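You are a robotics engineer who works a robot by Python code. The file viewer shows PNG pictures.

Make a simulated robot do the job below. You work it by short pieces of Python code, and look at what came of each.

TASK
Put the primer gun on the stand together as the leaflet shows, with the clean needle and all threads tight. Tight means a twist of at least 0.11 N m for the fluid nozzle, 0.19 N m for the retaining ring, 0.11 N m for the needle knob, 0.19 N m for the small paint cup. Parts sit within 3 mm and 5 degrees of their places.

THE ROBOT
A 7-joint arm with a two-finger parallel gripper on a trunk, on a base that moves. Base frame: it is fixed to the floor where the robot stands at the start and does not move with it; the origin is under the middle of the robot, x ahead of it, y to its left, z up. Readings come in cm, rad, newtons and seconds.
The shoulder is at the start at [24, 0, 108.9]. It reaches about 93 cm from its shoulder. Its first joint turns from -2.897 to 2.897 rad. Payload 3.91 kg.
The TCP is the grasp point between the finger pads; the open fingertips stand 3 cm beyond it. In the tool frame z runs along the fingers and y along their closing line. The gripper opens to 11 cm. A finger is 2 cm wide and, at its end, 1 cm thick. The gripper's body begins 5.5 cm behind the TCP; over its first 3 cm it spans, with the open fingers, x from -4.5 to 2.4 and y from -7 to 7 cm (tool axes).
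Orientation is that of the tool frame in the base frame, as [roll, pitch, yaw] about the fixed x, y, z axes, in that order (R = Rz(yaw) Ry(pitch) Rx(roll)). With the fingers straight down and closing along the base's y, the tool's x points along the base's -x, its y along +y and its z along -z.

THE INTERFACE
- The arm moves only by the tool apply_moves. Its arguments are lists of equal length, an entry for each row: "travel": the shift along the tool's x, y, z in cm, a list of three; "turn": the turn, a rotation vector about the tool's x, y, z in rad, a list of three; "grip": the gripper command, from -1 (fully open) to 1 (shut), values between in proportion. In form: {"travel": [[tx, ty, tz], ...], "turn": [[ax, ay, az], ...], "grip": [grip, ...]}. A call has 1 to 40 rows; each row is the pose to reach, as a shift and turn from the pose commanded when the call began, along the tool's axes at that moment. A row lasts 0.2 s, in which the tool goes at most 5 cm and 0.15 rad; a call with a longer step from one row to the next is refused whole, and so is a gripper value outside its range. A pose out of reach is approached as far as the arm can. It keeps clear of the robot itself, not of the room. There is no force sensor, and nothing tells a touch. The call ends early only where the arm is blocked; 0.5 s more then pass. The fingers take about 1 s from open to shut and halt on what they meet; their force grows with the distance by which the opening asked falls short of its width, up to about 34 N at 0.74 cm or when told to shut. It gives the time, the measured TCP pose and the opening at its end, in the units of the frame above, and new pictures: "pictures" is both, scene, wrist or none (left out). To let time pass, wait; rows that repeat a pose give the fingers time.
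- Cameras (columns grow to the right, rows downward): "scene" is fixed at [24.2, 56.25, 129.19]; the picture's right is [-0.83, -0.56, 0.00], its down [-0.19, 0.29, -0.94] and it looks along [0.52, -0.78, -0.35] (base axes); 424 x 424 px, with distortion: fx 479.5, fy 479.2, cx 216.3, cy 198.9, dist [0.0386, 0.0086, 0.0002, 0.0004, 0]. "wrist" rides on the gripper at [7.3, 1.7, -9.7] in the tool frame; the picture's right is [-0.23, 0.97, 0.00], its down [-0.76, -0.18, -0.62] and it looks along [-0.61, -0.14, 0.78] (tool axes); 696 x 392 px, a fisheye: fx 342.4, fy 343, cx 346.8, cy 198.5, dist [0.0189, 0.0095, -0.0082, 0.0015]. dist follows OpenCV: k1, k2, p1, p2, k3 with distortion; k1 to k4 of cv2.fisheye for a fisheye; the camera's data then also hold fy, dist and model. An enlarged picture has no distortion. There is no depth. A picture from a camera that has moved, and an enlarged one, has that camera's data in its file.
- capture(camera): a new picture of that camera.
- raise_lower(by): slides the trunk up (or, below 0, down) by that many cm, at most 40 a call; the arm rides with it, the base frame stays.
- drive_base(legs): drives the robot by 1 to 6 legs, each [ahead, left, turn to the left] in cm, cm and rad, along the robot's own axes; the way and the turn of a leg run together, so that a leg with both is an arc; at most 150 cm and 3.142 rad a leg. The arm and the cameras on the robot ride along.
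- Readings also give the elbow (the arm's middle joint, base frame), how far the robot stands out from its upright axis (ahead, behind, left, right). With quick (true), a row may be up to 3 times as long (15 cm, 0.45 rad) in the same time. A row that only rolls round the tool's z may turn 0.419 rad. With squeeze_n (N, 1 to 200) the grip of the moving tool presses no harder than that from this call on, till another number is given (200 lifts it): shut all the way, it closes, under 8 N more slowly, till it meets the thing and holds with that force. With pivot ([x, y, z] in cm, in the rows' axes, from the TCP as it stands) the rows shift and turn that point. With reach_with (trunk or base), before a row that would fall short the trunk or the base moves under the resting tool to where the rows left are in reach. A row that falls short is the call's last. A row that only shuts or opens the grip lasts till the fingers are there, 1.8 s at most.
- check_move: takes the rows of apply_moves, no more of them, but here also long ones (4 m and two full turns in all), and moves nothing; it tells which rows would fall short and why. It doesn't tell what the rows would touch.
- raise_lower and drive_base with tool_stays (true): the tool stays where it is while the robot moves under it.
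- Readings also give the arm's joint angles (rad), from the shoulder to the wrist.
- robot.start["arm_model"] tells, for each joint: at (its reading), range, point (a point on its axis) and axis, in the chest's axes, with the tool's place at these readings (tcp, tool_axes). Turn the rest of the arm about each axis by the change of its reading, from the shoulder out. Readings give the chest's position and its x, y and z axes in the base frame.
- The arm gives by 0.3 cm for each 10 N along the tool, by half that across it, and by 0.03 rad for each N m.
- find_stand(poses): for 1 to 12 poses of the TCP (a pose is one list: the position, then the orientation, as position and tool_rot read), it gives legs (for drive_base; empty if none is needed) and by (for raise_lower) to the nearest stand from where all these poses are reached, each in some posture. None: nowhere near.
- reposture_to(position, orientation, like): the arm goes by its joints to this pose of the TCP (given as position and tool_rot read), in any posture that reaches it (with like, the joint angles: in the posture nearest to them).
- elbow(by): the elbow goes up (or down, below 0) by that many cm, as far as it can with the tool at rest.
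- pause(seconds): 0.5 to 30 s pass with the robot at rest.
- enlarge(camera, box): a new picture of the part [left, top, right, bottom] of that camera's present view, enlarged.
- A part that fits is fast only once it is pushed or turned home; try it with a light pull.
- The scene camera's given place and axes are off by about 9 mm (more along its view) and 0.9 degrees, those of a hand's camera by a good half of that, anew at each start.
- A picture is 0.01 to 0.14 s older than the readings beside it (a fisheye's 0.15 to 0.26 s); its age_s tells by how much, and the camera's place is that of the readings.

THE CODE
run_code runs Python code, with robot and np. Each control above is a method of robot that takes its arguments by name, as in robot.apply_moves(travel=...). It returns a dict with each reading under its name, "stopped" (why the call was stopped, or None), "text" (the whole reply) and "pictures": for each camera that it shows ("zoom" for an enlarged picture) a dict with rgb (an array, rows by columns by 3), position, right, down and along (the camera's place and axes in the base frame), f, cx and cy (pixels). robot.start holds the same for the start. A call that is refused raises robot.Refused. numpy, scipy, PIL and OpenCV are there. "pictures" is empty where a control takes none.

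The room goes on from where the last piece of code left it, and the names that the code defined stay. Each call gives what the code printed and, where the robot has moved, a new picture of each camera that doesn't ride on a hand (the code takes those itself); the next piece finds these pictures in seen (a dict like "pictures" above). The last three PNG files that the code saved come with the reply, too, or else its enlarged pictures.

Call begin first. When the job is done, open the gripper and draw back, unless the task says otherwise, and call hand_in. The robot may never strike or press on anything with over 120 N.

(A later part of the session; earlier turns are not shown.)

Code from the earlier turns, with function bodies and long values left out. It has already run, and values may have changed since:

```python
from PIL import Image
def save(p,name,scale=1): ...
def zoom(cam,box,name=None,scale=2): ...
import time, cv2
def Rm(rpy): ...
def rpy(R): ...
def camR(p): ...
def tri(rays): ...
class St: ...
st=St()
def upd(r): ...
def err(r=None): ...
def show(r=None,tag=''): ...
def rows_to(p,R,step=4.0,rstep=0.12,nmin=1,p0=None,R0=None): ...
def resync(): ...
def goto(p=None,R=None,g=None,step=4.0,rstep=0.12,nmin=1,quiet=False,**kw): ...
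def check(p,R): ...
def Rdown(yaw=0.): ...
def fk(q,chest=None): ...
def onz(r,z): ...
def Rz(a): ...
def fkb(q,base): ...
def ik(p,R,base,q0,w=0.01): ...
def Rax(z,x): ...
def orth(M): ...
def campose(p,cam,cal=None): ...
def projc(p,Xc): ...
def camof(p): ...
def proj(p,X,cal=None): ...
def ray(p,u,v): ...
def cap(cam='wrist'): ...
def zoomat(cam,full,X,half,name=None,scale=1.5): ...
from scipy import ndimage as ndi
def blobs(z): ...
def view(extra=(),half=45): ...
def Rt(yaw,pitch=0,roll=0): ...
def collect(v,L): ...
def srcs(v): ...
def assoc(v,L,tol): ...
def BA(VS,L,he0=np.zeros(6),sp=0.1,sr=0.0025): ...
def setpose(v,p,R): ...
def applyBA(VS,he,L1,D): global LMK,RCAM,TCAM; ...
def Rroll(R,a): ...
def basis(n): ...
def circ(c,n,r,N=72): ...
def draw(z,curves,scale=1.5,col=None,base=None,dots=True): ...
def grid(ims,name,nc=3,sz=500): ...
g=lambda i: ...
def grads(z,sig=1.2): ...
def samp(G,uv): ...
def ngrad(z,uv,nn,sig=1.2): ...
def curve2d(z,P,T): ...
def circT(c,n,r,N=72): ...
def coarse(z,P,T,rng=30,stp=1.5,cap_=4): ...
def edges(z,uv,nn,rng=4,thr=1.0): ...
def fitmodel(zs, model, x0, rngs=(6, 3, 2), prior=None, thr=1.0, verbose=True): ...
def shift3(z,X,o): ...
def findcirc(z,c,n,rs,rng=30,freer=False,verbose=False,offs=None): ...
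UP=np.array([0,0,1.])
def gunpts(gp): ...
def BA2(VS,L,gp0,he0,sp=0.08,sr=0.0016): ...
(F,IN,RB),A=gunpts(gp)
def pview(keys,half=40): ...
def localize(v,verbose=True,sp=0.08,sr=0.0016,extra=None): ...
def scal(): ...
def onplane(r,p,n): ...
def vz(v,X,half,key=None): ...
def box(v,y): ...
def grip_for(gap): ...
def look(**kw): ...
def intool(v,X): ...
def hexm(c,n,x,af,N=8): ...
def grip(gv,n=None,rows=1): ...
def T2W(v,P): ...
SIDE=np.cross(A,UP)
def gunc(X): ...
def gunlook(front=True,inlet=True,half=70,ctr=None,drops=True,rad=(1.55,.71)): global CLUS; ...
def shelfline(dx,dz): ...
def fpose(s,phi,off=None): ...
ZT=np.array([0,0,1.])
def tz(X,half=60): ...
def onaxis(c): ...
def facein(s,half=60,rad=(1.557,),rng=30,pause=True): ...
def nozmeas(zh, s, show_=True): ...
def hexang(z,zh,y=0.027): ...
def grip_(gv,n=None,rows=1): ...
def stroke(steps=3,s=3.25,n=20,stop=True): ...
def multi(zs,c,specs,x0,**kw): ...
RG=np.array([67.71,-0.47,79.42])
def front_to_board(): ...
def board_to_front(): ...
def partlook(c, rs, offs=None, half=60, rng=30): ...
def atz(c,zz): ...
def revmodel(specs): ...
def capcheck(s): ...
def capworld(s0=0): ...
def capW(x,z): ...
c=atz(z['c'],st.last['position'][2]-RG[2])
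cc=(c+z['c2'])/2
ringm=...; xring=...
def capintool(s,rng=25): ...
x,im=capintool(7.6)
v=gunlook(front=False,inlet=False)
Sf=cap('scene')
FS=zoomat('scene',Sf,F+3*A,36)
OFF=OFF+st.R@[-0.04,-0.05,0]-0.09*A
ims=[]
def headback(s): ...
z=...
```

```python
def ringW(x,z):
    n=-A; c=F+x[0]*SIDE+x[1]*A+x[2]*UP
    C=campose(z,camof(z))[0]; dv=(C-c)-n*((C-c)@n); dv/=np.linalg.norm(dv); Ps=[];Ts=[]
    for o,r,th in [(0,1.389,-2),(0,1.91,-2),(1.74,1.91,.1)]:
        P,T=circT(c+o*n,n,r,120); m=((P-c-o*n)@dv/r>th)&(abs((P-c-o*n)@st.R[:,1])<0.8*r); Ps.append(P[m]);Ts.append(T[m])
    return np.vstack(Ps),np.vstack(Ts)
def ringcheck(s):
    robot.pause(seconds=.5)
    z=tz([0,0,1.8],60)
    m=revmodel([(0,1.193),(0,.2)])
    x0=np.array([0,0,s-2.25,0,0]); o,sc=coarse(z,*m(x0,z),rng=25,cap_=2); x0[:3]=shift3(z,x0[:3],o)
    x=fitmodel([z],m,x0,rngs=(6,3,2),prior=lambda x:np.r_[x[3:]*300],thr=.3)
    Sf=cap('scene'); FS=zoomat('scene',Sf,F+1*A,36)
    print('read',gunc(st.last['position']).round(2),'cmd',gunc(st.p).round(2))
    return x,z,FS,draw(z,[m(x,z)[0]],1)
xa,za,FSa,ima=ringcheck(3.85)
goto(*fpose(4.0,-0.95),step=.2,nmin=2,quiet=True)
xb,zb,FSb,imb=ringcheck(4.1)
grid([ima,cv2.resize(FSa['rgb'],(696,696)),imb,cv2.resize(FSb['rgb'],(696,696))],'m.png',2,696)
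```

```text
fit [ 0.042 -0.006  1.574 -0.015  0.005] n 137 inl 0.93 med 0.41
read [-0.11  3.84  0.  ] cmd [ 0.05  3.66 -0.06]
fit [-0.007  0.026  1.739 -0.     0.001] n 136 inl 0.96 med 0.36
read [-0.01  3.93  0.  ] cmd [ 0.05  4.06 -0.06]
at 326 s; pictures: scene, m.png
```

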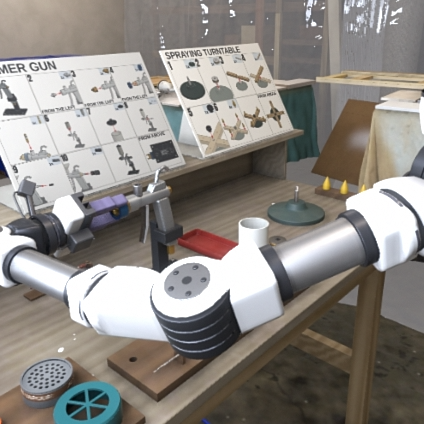

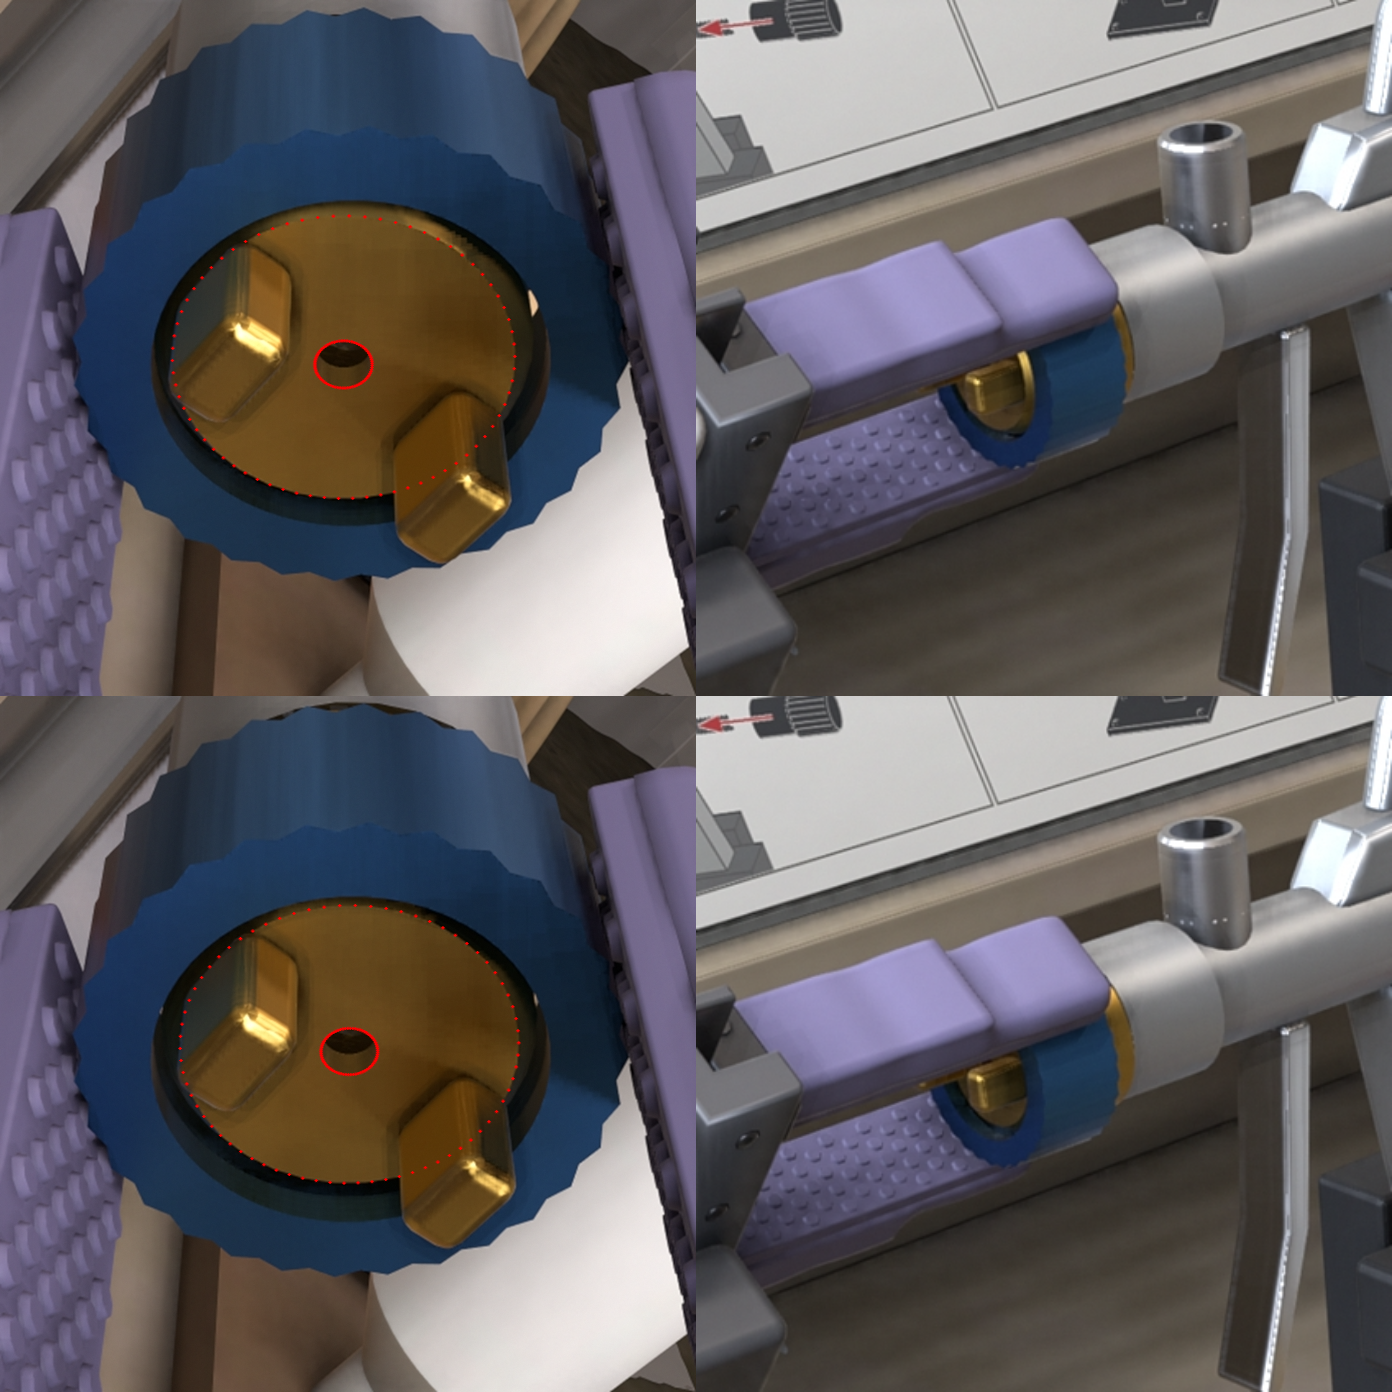

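```python
OFF=OFF+0.04*SIDE+0.02*UP
def capface(s,rng=25,half=60):
    robot.pause(seconds=.5)
    z=tz([0,0,s-2.0],half)
    m=revmodel([(0,1.193),(0,.2)])
    x0=np.array([0,0,s-2.25,0,0]); o,sc=coarse(z,*m(x0,z),rng=rng,cap_=2); x0[:3]=shift3(z,x0[:3],o)
    x=fitmodel([z],m,x0,rngs=(6,3,2),prior=lambda x:np.r_[x[3:]*1000],thr=.3,verbose=False)
    print('  cap xy',x[:2].round(3),'axial %.3f (on axis %.3f)'%(x[2]+2.25,onaxis(x[:3])[2]+2.25),'read',gunc(st.last['position']).round(2),'cmd %.2f'%gunc(st.p-OFF)[1])
    z['ov']=draw(z,[m(x,z)[0]],1); z['s']=x[2]+2.25; z['x']=x; return z
ims=[]
for s_ in (3.65,3.4,3.15,2.9,2.7,2.5):
    goto(*fpose(s_,-0.95),step=.12,nmin=2,quiet=True); z=capface(s_+.15); ims.append(z['ov'])
    if z['s']-s_>0.33: break
grid(ims,'m.png',3,600)
```

```text
cap xy [-0.026  0.036] axial 3.699 (on axis 3.662) read [ 0.07  3.7  -0.08] cmd 3.65
  cap xy [-0.045 -0.021] axial 3.401 (on axis 3.340) read [ 0.02  3.48 -0.03] cmd 3.40
  cap xy [-0.062 -0.005] axial 3.248 (on axis 3.164) read [-0.    3.16 -0.1 ] cmd 3.15
  cap xy [-0.048 -0.095] axial 2.895 (on axis 2.832) read [0.12 2.9  0.04] cmd 2.90
  cap xy [-0.019  0.045] axial 2.663 (on axis 2.639) read [0.12 2.9  0.04] cmd 2.70
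  cap xy [-0.089 -0.111] axial 2.660 (on axis 2.547) read [0.11 2.9  0.04] cmd 2.50
at 333 s; pictures: scene, m.png
```

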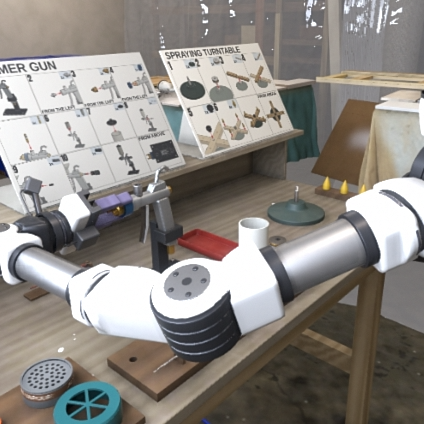

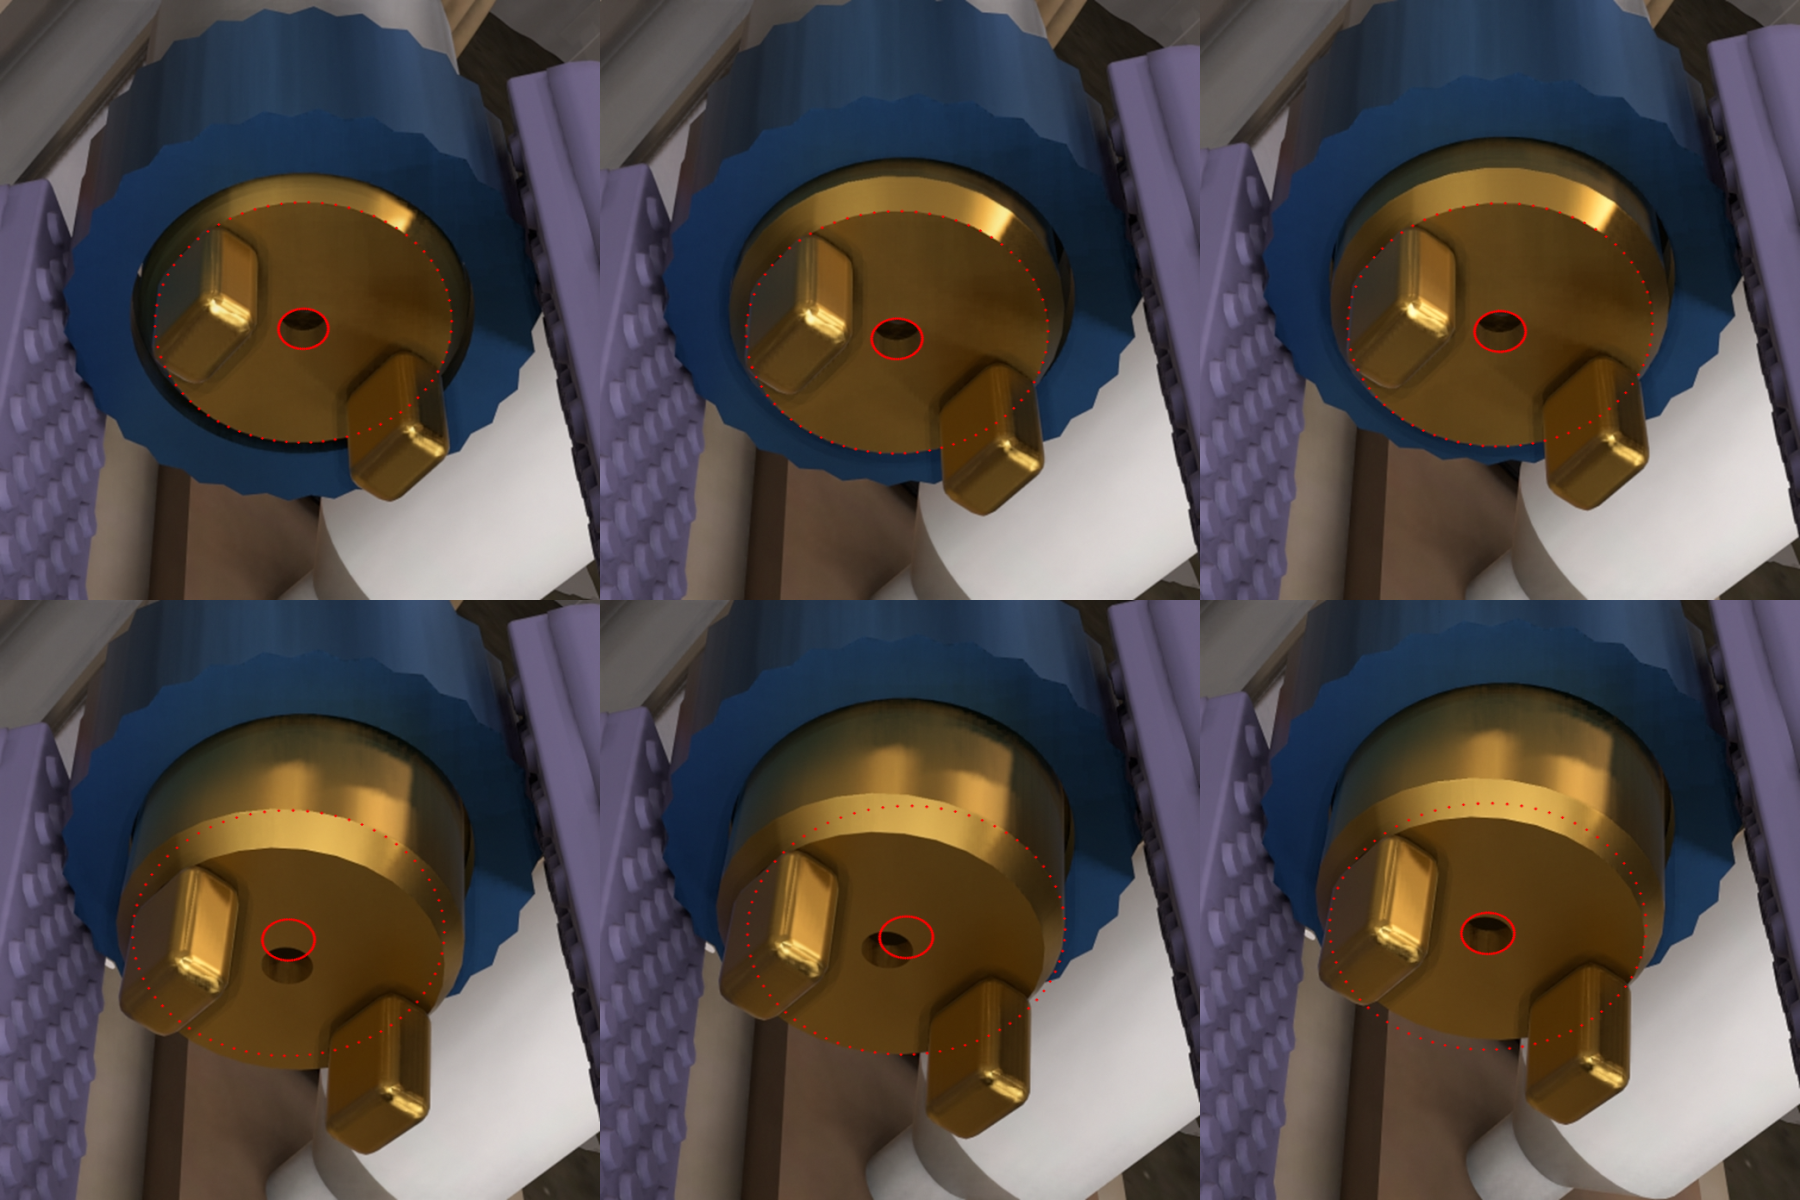

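```python
goto(*fpose(2.8,-0.95),step=.12,nmin=2); robot.pause(seconds=.5)
z=tz([0,0,1.2],75)
m=revmodel([(0,1.193),(0,.2),(0.257,1.34,0.1)])
x0=np.array([-.1,-.1,0.2,0,0]); o,sc=coarse(z,*m(x0,z),rng=40,cap_=2); x0[:3]=shift3(z,x0[:3],o)
x=fitmodel([z],m,x0,rngs=(10,6,3,2),thr=.3)
xr=fitmodel([z],revmodel([(0,1.389,.2),(0,1.91,-.3),(1.74,1.91,.4)]),xring,rngs=(8,6,4,3))
Sf=cap('scene'); FS=zoomat('scene',Sf,F+1*A,36)
grid([draw(z,[m(x,z)[0]],1),draw(FS,capworld()[:1]+[circ(F-2.2*A,A,1.553)],2)],'m.png',2,800)
```

```text
t 334.2 pos [85.59, -0.42, 96.05] dp [0.04 0.04 0.09] dr(tool) [-0.005 -0.002  0.002] gap 3.83 q [-1.11, 1.241, 1.412, 1.08, 0.363, 1.641, 0.644] elb [51.78, 18.66, 97.95] 
fit [-0.148 -0.127  0.489 -0.03   0.025] n 101 inl 0.78 med 0.51
fit [ 0.026  0.038  1.483 -0.012 -0.006] n 85 inl 0.6 med 0.32
at 335 s; pictures: scene, m.png
```

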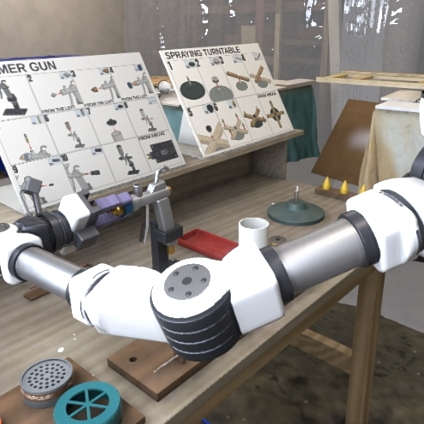

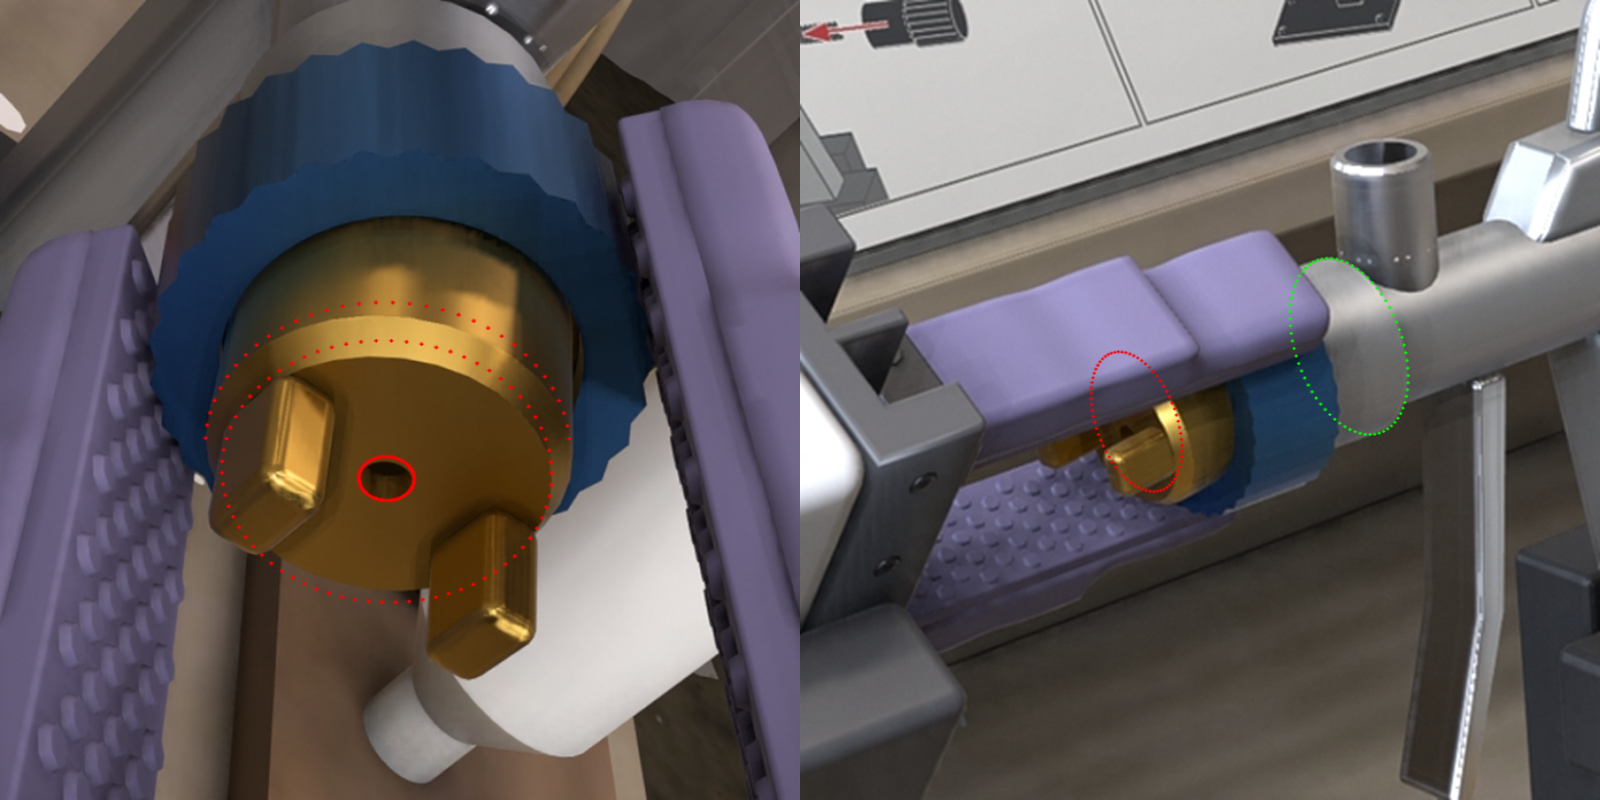

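```python
def capfit(z,starts=None,verbose=True):
    m=revmodel([(0,1.193),(0,.2),(0.257,1.34,0.1)]); best=None
    for x0 in starts or [[0,0.02,zz,tx,ty] for zz in (0.2,0.6) for tx,ty in ((0,0),(.08,.1),(.14,.04))]:
        x0=np.array(x0,float); o,sc=coarse(z,*m(x0,z),rng=50,stp=2,cap_=1.5); x0[:3]=shift3(z,x0[:3],o)
        x=fitmodel([z],m,x0,rngs=(10,6,3,2),thr=.3,verbose=False)
        uv,nn=curve2d(z,*m(x,z)); sc=np.minimum(ngrad(z,uv[None],nn[None]),1.5).mean()
        if best is None or sc>best[0]: best=(sc,x)
    x=best[1]
    if verbose: print('  cap',x.round(3),'sc %.2f'%best[0])
    return x,draw(z,[m(x,z)[0]],1)
x,im=capfit(z); ims=[im]
goto(*fpose(2.7,-0.95),nmin=2,quiet=True)
for ph in (-0.5,0.0):
    goto(*fpose(2.7,ph),rstep=0.1); robot.pause(seconds=.5); print(gunc(st.last['position']))
    z=tz([0,0,1.2],75); x,im=capfit(z); ims.append(im)
grid(ims,'m.png',3,600)
```

```text
cap [-0.142 -0.133  0.457  0.092  0.103] sc 1.39
 t 336.5 pos [85.56, -0.44, 96.06] dp [0.02 0.11 0.1 ] dr(tool) [ 0.004  0.001 -0.003] gap 3.84 q [-1.101, 1.182, 1.306, 1.091, 0.463, 1.656, 1.028] elb [51.8, 17.78, 96.28] 
[0.096 2.877 0.053]
  cap [-0.173 -0.128  0.445  0.096  0.109] sc 1.40
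 t 338.5 pos [85.56, -0.45, 96.06] dp [0.02 0.1  0.1 ] dr(tool) [ 0.001  0.002 -0.002] gap 3.84 q [-1.08, 1.126, 1.204, 1.086, 0.552, 1.688, 1.484] elb [51.96, 17.06, 94.76] 
[0.097 2.867 0.053]
  cap [-0.162 -0.068  0.441  0.081  0.088] sc 1.41
at 339 s; pictures: scene, m.png
```

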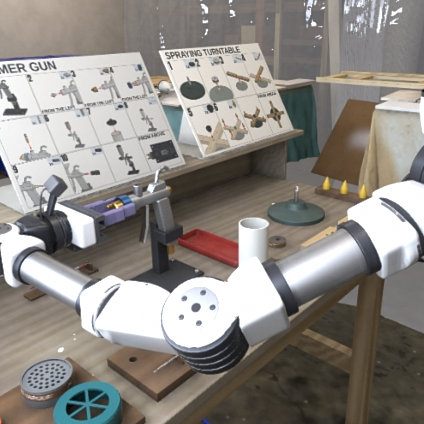

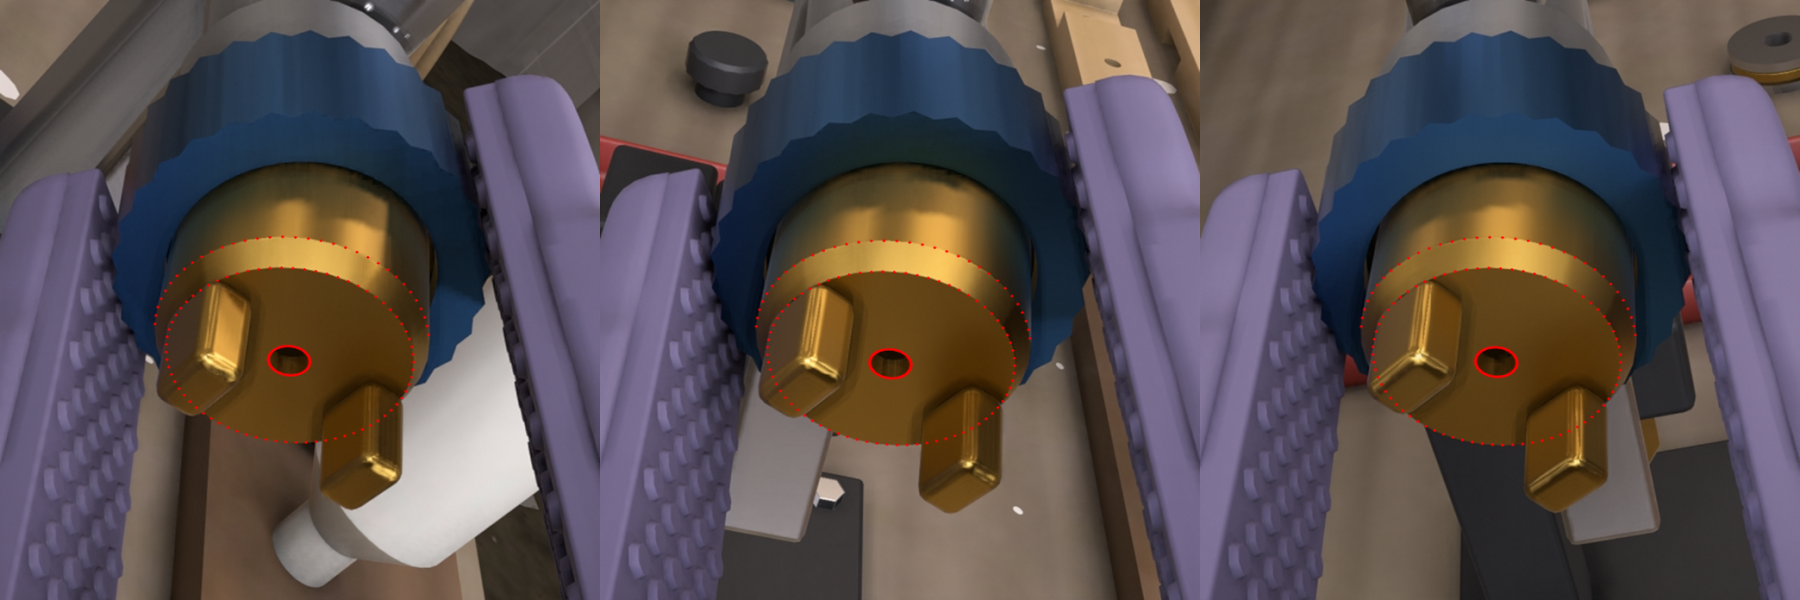

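```python
ims=[]
for ph in (0.65,1.3):
    goto(*fpose(2.67,ph),rstep=0.1); robot.pause(seconds=.5); print(gunc(st.last['position']))
    z=tz([0,0,1.2],75); x,im=capfit(z); ims.append(im)
zA=tz([0,0,4.5],45)
for s_ in (2.9,3.12):
    goto(*fpose(s_,1.3),nmin=2); print(gunc(st.last['position']))
robot.pause(seconds=.5); zB=tz([0,0,4.5],45)
goto(*fpose(2.83,1.3),nmin=2)
grid(ims+[zA['rgb'],zB['rgb']],'m.png',2,600)
```

```text
t 340.8 pos [85.55, -0.47, 96.06] dp [0.02 0.11 0.1 ] dr(tool) [-0.     0.002 -0.001] gap 3.84 q [-1.045, 1.063, 1.077, 1.082, 0.658, 1.73, 2.079] elb [52.26, 15.7, 93.11] 
[0.089 2.846 0.053]
  cap [-0.235  0.056  0.347  0.138  0.004] sc 1.45
 t 343.0 pos [85.42, -0.46, 96.05] dp [-0.11  0.12  0.09] dr(tool) [ 0.001 -0.004 -0.003] gap 3.83 q [-1.007, 1.002, 0.942, 1.087, 0.764, 1.77, 2.67] elb [52.29, 15.05, 91.75] 
[-0.041  2.839  0.043]
  cap [-0.196  0.143  0.337  0.119 -0.045] sc 1.46
 t 343.9 pos [85.42, -0.46, 96.05] dp [-0.14 -0.1   0.09] dr(tool) [ 0.    -0.002 -0.003] gap 3.83 q [-1.005, 1.002, 0.941, 1.086, 0.764, 1.772, 2.672] elb [52.29, 15.05, 91.75] 
[-0.041  2.839  0.043]
 t 344.5 pos [85.42, -0.46, 96.05] dp [-0.17 -0.32  0.09] dr(tool) [ 0.001  0.001 -0.004] gap 3.83 q [-1.004, 1.004, 0.941, 1.08, 0.764, 1.775, 2.674] elb [52.64, 14.52, 91.79] 
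[-0.041  2.839  0.043]
 t 345.5 pos [85.42, -0.46, 96.05] dp [-0.13 -0.03  0.09] dr(tool) [ 0.001  0.001 -0.004] gap 3.83 q [-1.004, 1.004, 0.941, 1.082, 0.764, 1.773, 2.674] elb [52.38, 14.8, 91.78]
at 346 s; pictures: scene, m.png
```

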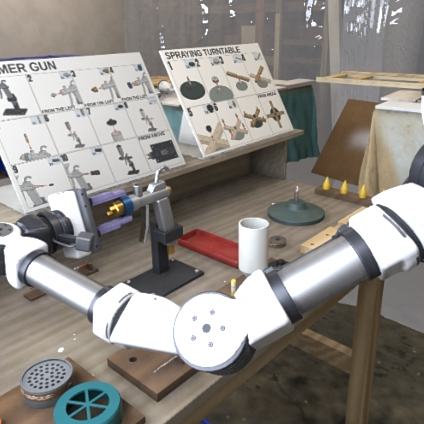

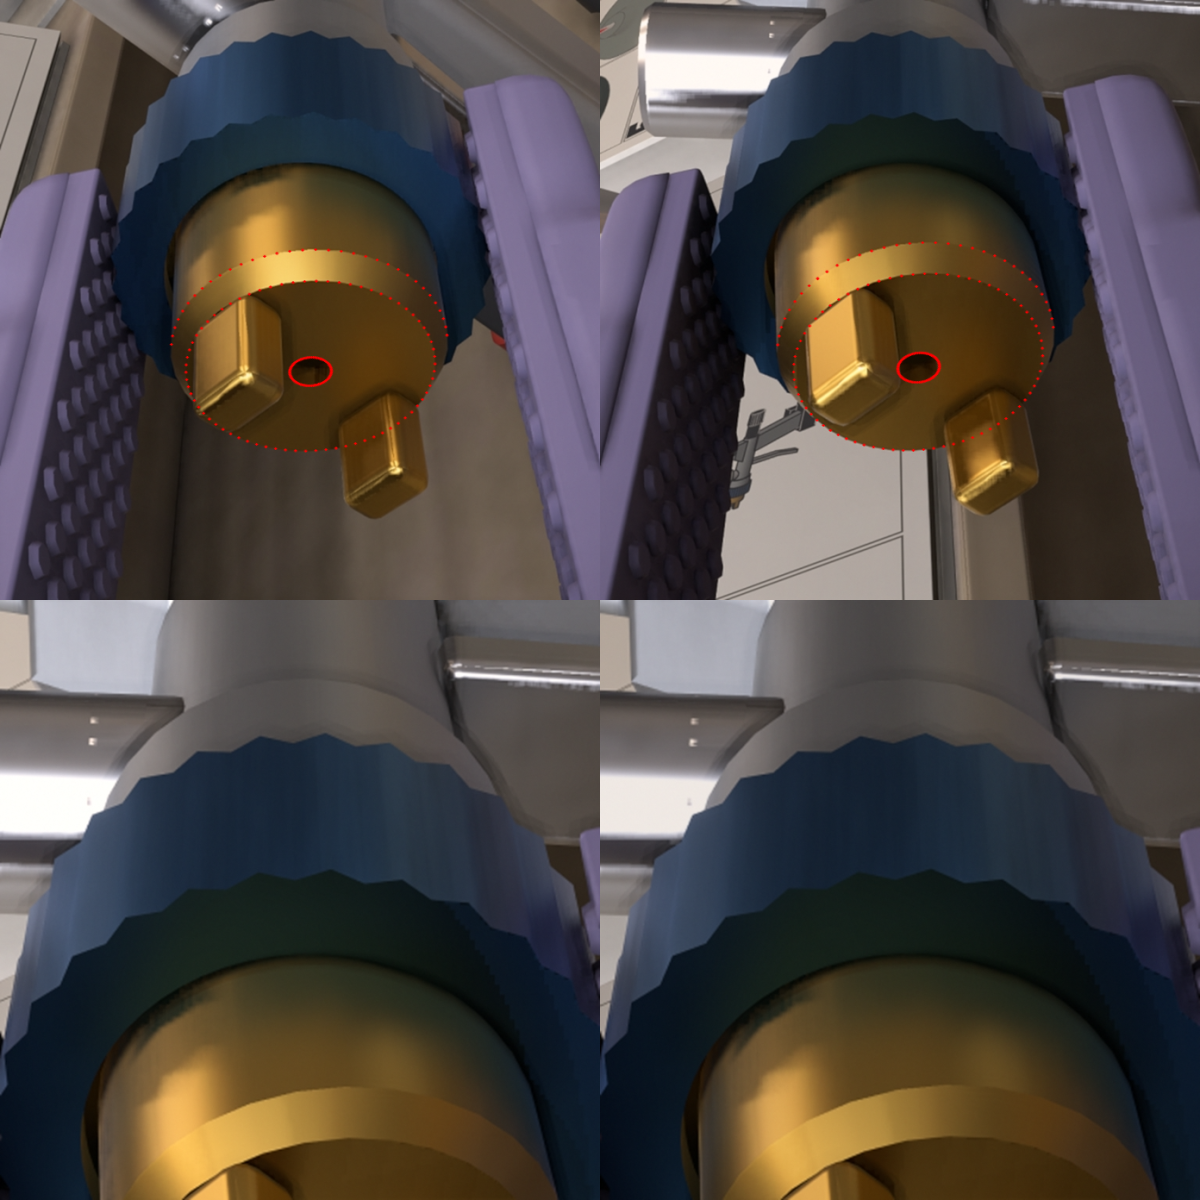

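```python
def hornmodel(x,z=None):
    # x: centre of cap face(3), tilt(2), horn angle about tool z measured from tool y
    n=np.array([x[3],x[4],1]);n/=np.linalg.norm(n); u=np.array([-np.sin(x[5]),np.cos(x[5]),0]); u-=n*(u@n);u/=np.linalg.norm(u); w=np.cross(n,u)
    Ps=[];Ts=[]
    for sg in (1,-1):
        c=x[:3]+sg*0.955*u
        for h in (0.97,):
            for t in np.linspace(-.22,.22,7):
                for e in (1,-1): Ps.append(c-h*n+t*w+e*.19*u);Ts.append(w)
            for t in np.linspace(-.1,.1,4):
                for e in (1,-1): Ps.append(c-h*n+t*u+e*.34*w);Ts.append(u)
    return np.array(Ps),np.array(Ts)
def hornfit(z,xc,a0=None):
    best=None
    angs=np.arange(-np.pi/2,np.pi/2,0.02) if a0 is None else a0+np.arange(-.3,.3,.01)
    sc=[]
    for a in angs:
        uv,nn=curve2d(z,*hornmodel(np.r_[xc,a])); sc.append(np.minimum(ngrad(z,uv[None],nn[None],2.0),3).mean())
    a=angs[np.argmax(sc)]
    a=fitmodel([z],lambda y,z:hornmodel(np.r_[xc,y[0]]),[a],rngs=(4,3),verbose=False,thr=.3)[0]
    return a,hornmodel(np.r_[xc,a])[0]
grip(grip_for(4.6))
OFF=OFF*0+0.06*A+0.02*SIDE-0.02*UP
goto(*fpose(4.55,1.35),step=.5)
robot.pause(seconds=.5)
z=tz([0,0,2.3],70); x,im=capfit(z,[[0,0.1,2.05,.12,-.05],[0,0.1,2.05,0,0]]); a,P=hornfit(z,x); print(a); ims=[draw(z,[P],1,base=im)]
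grip(1,7); robot.pause(seconds=.5)
z=tz([0,0,2.3],70); x,im=capfit(z,[[0,0.1,2.05,.12,-.05],[0,0.1,2.05,0,0]]); a,P=hornfit(z,x); print(a); ims.append(draw(z,[P],1,base=im))
Sf=cap('scene'); FS=zoomat('scene',Sf,F+1*A,36); ims.append(draw(FS,capworld()[:1],2))
grid(ims,'m.png',3,600)
```

```text
grip t 346.3 pos [85.57, -0.51, 96.04] dp [ 0.02 -0.08  0.08] dr(tool) [-0.001  0.004 -0.003] gap 4.63 q [-0.998, 1.007, 0.939, 1.075, 0.764, 1.777, 2.679] elb [52.7, 14.36, 91.53] 
 t 347.6 pos [85.66, 1.33, 96.03] dp [-0.04  0.04  0.04] dr(tool) [ 0.001 -0.    -0.   ] gap 4.63 q [-0.993, 1.025, 0.918, 1.018, 0.766, 1.82, 2.747] elb [52.97, 14.45, 92.76] 
  cap [-0.163  0.189  2.145  0.108 -0.059] sc 1.48
0.9564558799182715
grip t 350.0 pos [85.65, 1.32, 96.01] dp [-0.05  0.03  0.02] dr(tool) [-0. -0. -0.] gap 2.67 q [-0.993, 1.025, 0.918, 1.018, 0.766, 1.822, 2.747] elb [52.97, 14.45, 92.76] 
  cap [-0.189  0.013  2.258  0.09   0.013] sc 1.45
0.9620659452075448
at 351 s; pictures: scene, m.png
```

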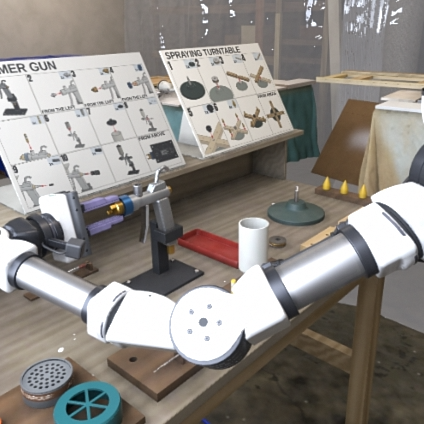

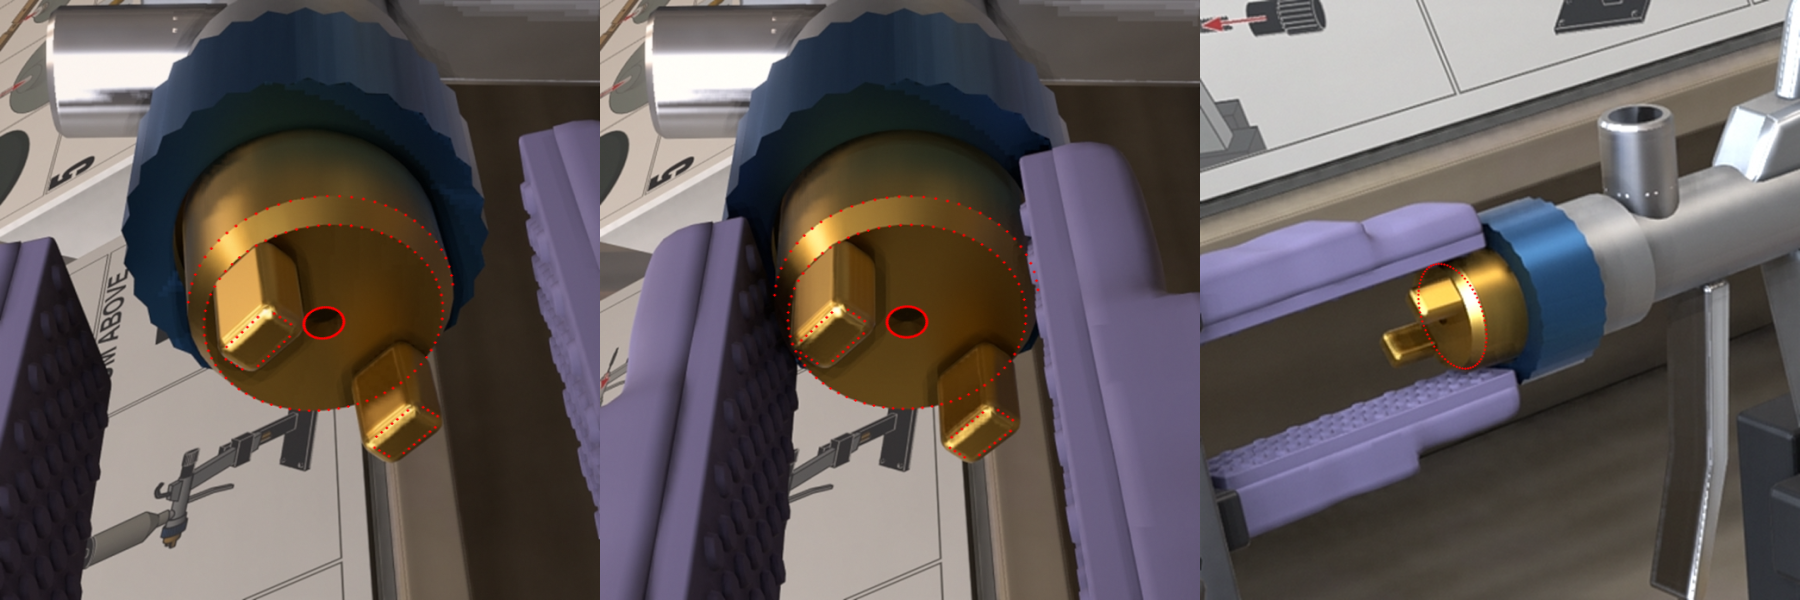

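```python
ims=[]
for s_ in (4.4,4.28):
    goto(*fpose(s_,1.35),nmin=2); robot.pause(seconds=.5); print(gunc(st.last['position']))
    z=tz([0,0,2.3],70); x,im=capfit(z,[[0,0.0,2.2,.09,0],[0,0.,2.2,0,0]]); a,P=hornfit(z,x); print(a); ims.append(draw(z,[P],1,base=im))
Sf=cap('scene'); FS=zoomat('scene',Sf,F+1*A,36); ims.append(draw(FS,capworld()[:1],2))
grid(ims,'m.png',3,600)
```

```text
t 351.0 pos [85.64, 1.17, 96.04] dp [-0.04  0.03  0.05] dr(tool) [-0. -0. -0.] gap 2.67 q [-0.997, 1.021, 0.92, 1.025, 0.768, 1.819, 2.744] elb [52.89, 14.56, 92.26] 
[-0.026  4.484  0.033]
  cap [-0.164  0.013  2.254  0.042  0.013] sc 1.44
0.9573061765886097
 t 352.3 pos [85.56, 1.17, 96.1] dp [-0.11  0.15  0.11] dr(tool) [-0.    -0.    -0.002] gap 2.67 q [-1.007, 1.035, 0.953, 1.03, 0.742, 1.803, 2.752] elb [52.7, 15.05, 92.46] 
[-0.105  4.474  0.093]
  cap [-0.129  0.021  2.192  0.006 -0.   ] sc 1.45
0.9538873710998436
at 353 s; pictures: scene, m.png
```

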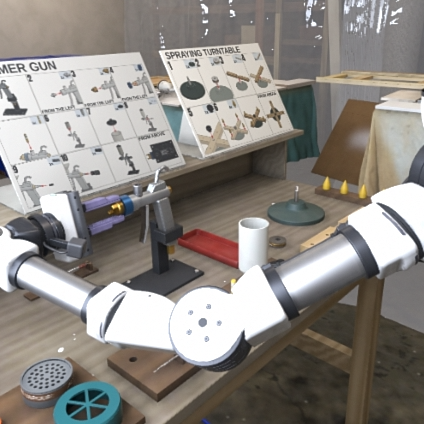

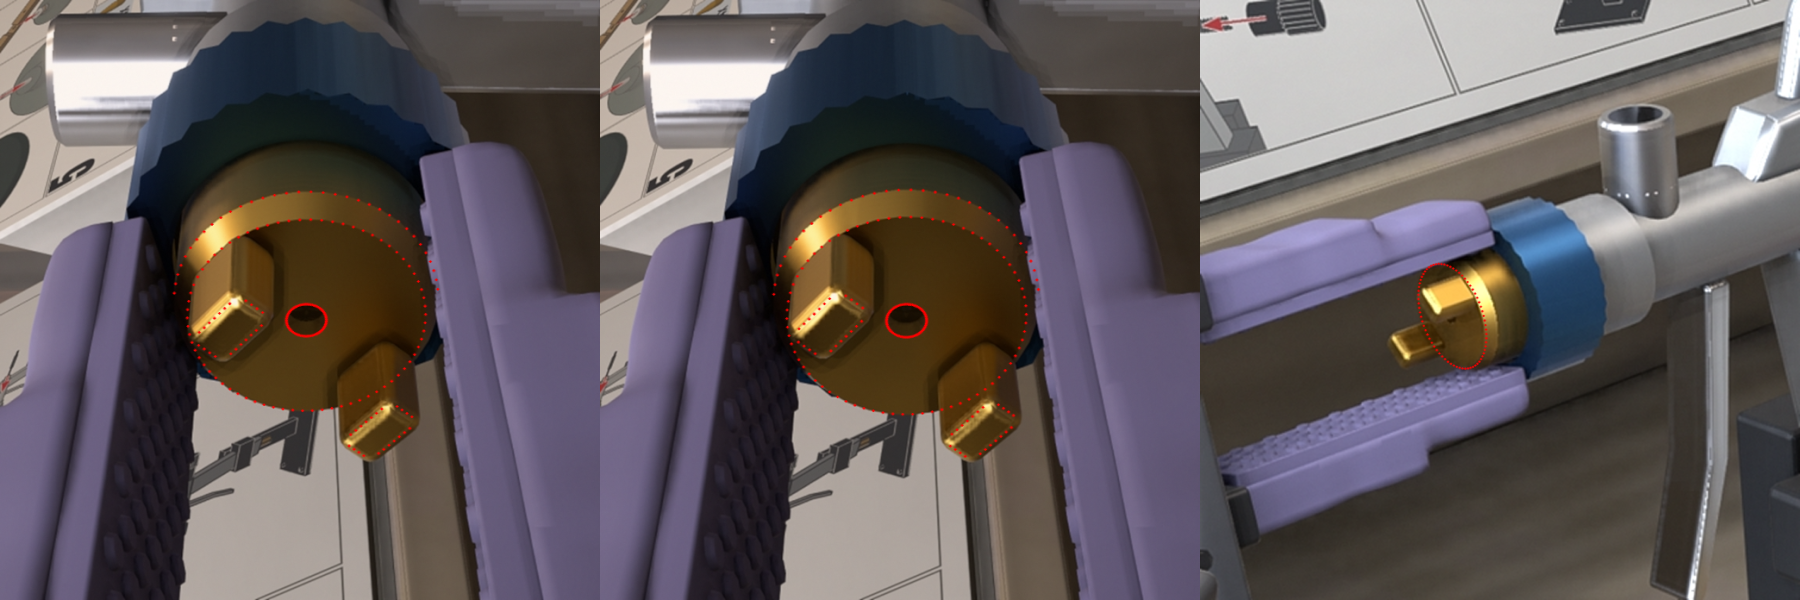

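```python
goto(*fpose(4.4,1.35),nmin=2,quiet=True)
grip_(grip_for(4.9))
OFF=0.0*A+0.04*SIDE-0.04*UP
def ringstate(zf=1.5):
    robot.pause(seconds=.5)
    z=tz([0,0,1.5],80)
    m=revmodel([(0,1.389,.1),(0,1.91,-.3),(1.74,1.91,.4)])
    x0=np.array([0,0.02,zf,0,0]); o,sc=coarse(z,*m(x0,z),rng=25,cap_=1.5); x0[:3]=shift3(z,x0[:3],o)
    xr=fitmodel([z],m,x0,rngs=(6,4,3),prior=lambda x:x[3:]*2000,verbose=False,thr=.3)
    z['xr']=xr; z['m']=m; return z
def toothphase(z,xr):
    th=np.linspace(-0.75,1.2,400); out=[]
    for dz in (0,1.74):
        pr=[]
        for r in np.linspace(1.86,1.96,6):
            P=xr[:3]+np.c_[r*np.cos(th),r*np.sin(th),np.full(len(th),dz)]
            pr.append(samp(z['rgb'].astype(np.float32),proj(z,P)[None])[0])
        pr=np.mean(pr,0).mean(1)
        ins=samp(z['rgb'].astype(np.float32),proj(z,xr[:3]+np.c_[1.78*np.cos(th),1.78*np.sin(th),np.full(len(th),dz)])[None])[0].mean(1)
        outs=samp(z['rgb'].astype(np.float32),proj(z,xr[:3]+np.c_[2.03*np.cos(th),2.03*np.sin(th),np.full(len(th),dz)])[None])[0].mean(1)
        sig=(pr-ndi.gaussian_filter1d(pr,25))*np.tanh(ndi.gaussian_filter1d(ins-outs,20)/8)*np.hanning(len(th))
        out.append([(sig*np.exp(-1j*N*th)).sum() for N in (NT,)][0])
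    c=sum(out); return -np.angle(c)/NT,abs(c)
NT=30
def rstroke(s,n=20,p0=-0.95,p1=1.3,steps=1,adv=0.06):
    grip_(grip_for(4.9))
    goto(*fpose(s,p0),rstep=0.15,step=.5,quiet=True)
    grip_(1,n); L=[]
    for i in range(steps):
        f=(i+1)/steps
        goto(*fpose(s-adv*f,p0+f*(p1-p0)),rstep=0.12,quiet=True); L.append(round(err()[1][2]*1000))
    return L
ims=[]
s=2.85
for k_ in range(4):
    L=rstroke(s); z=ringstate(); x,im=capfit(z,[[0,0,0.5,0,0],[0,0,.4,.1,0]],verbose=False); a,P=hornfit(z,x)
    print(k_,L,'gap',st.last['finger_gap'],'read',gunc(st.last['position']).round(2),'ring',z['xr'][:3].round(3),'cap',x.round(3),'stand-out %.3f'%(z['xr'][2]-x[2]),'horn world %.3f'%((a+1.3+np.pi/2)%np.pi-np.pi/2))
    ims.append(draw(z,[P,z['m'](z['xr'],z)[0]],1,base=im)); s-=0.06
for NT in (24,28,30,32,36): print(NT,toothphase(z,z['xr']))
grid(ims,'m.png',2,600)
```

```text
0 [-3] gap 3.73 read [0.03 2.69 0.01] ring [-0.02   0.025  1.555] cap [-0.219  0.153  0.291  0.116 -0.042] stand-out 1.264 horn world -1.561
1 [-2] gap 3.83 read [ 0.03  2.64 -0.07] ring [0.039 0.024 1.554] cap [-0.108  0.188  0.256  0.07  -0.077] stand-out 1.298 horn world 0.650
2 [-3] gap 3.82 read [0.07 2.62 0.04] ring [0.076 0.029 1.54 ] cap [-0.088  0.164  0.283  0.079 -0.054] stand-out 1.256 horn world -0.246
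3 [-1] gap 3.75 read [0.06 2.48 0.03] ring [0.034 0.016 1.548] cap [-0.08   0.17   0.23   0.055 -0.065] stand-out 1.318 horn world -1.184
24 (np.float64(-0.0743067191933572), np.float64(228.968784576683))
28 (np.float64(0.0908109655211713), np.float64(923.1008645481393))
30 (np.float64(0.09022368397252435), np.float64(1159.345065311449))
32 (np.float64(0.0903717612570562), np.float64(762.3477436748303))
36 (np.float64(0.003959339223881991), np.float64(118.70647665840796))
at 394 s; pictures: scene, m.png
```

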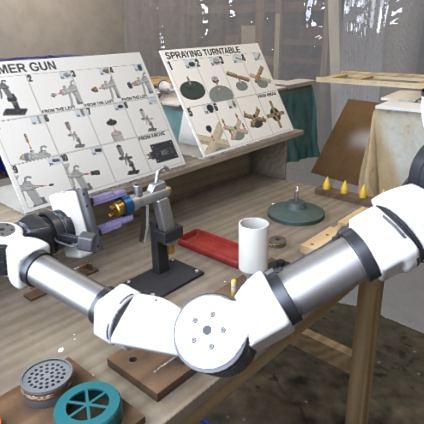

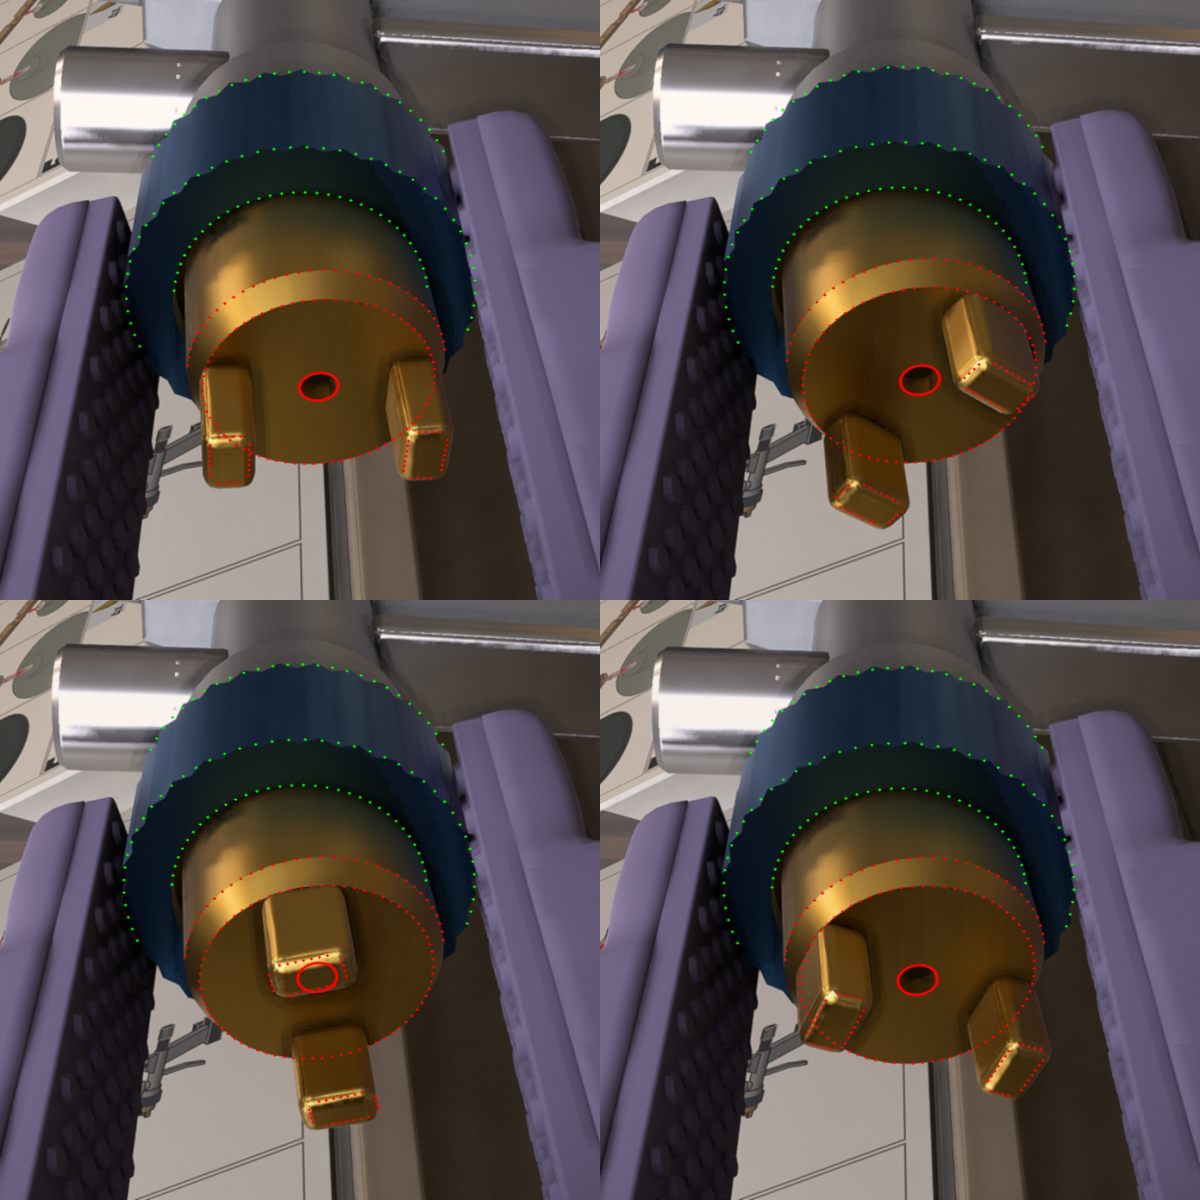

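```python
NT=30
def wrap(a,p): return (a+p/2)%p-p/2
def rstep_(s,ph,tag=''):
    goto(*fpose(s,ph),rstep=0.12,quiet=True)
    z=ringstate(); x,im=capfit(z,[[0,0,0.2,0,0],[0,0,.25,.05,0]],verbose=False); a,P=hornfit(z,x); tp=toothphase(z,z['xr'])
    print(tag,'ph %.2f dr %d gap %.2f'%(ph,err()[1][2]*1000,st.last['finger_gap']),'ax %.2f'%gunc(st.last['position'])[1],'tooth %.3f (%d)'%tp,'tilt',x[3:].round(3),'out %.3f'%(z['xr'][2]-x[2]),'horn %.3f'%wrap(a+ph,np.pi))
    z['ov']=draw(z,[P],1,base=im); z['tp']=tp[0]; z['horn']=wrap(a+ph,np.pi); z['a']=a; z['xc']=x
    return z
ims=[]; done=False
for k_ in range(4):
    grip_(grip_for(4.9)); goto(*fpose(s,-0.95),rstep=0.15,step=.5,quiet=True); grip_(1,10)
    z0=rstep_(s,-0.9,k_)
    for i,ph in enumerate((-0.35,0.2,0.75,1.3)):
        z=rstep_(s-0.015*(i+1),ph,k_)
        if abs(wrap(z['tp']-z0['tp'],2*np.pi/30))>0.04 or abs(wrap(z['a']-z0['a'],np.pi))>0.25: done=True; break
        z0=z
    ims.append(z['ov']); s-=0.055
    if done: break
grid(ims,'m.png',2,600)
```

```text
0 ph -0.90 dr -5 gap 3.79 ax 2.54 tooth 0.036 (954) tilt [0.039 0.081] out 1.248 horn -1.172
0 ph -0.35 dr 0 gap 3.80 ax 2.53 tooth 0.024 (1167) tilt [0.071 0.045] out 1.387 horn -0.631
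0 ph 0.20 dr 0 gap 3.80 ax 2.51 tooth 0.018 (1267) tilt [0.08  0.007] out 1.318 horn -0.060
0 ph 0.75 dr -4 gap 3.76 ax 2.55 tooth -0.051 (1202) tilt [ 0.07  -0.033] out 1.390 horn 0.359
at 406 s; pictures: scene, m.png
```

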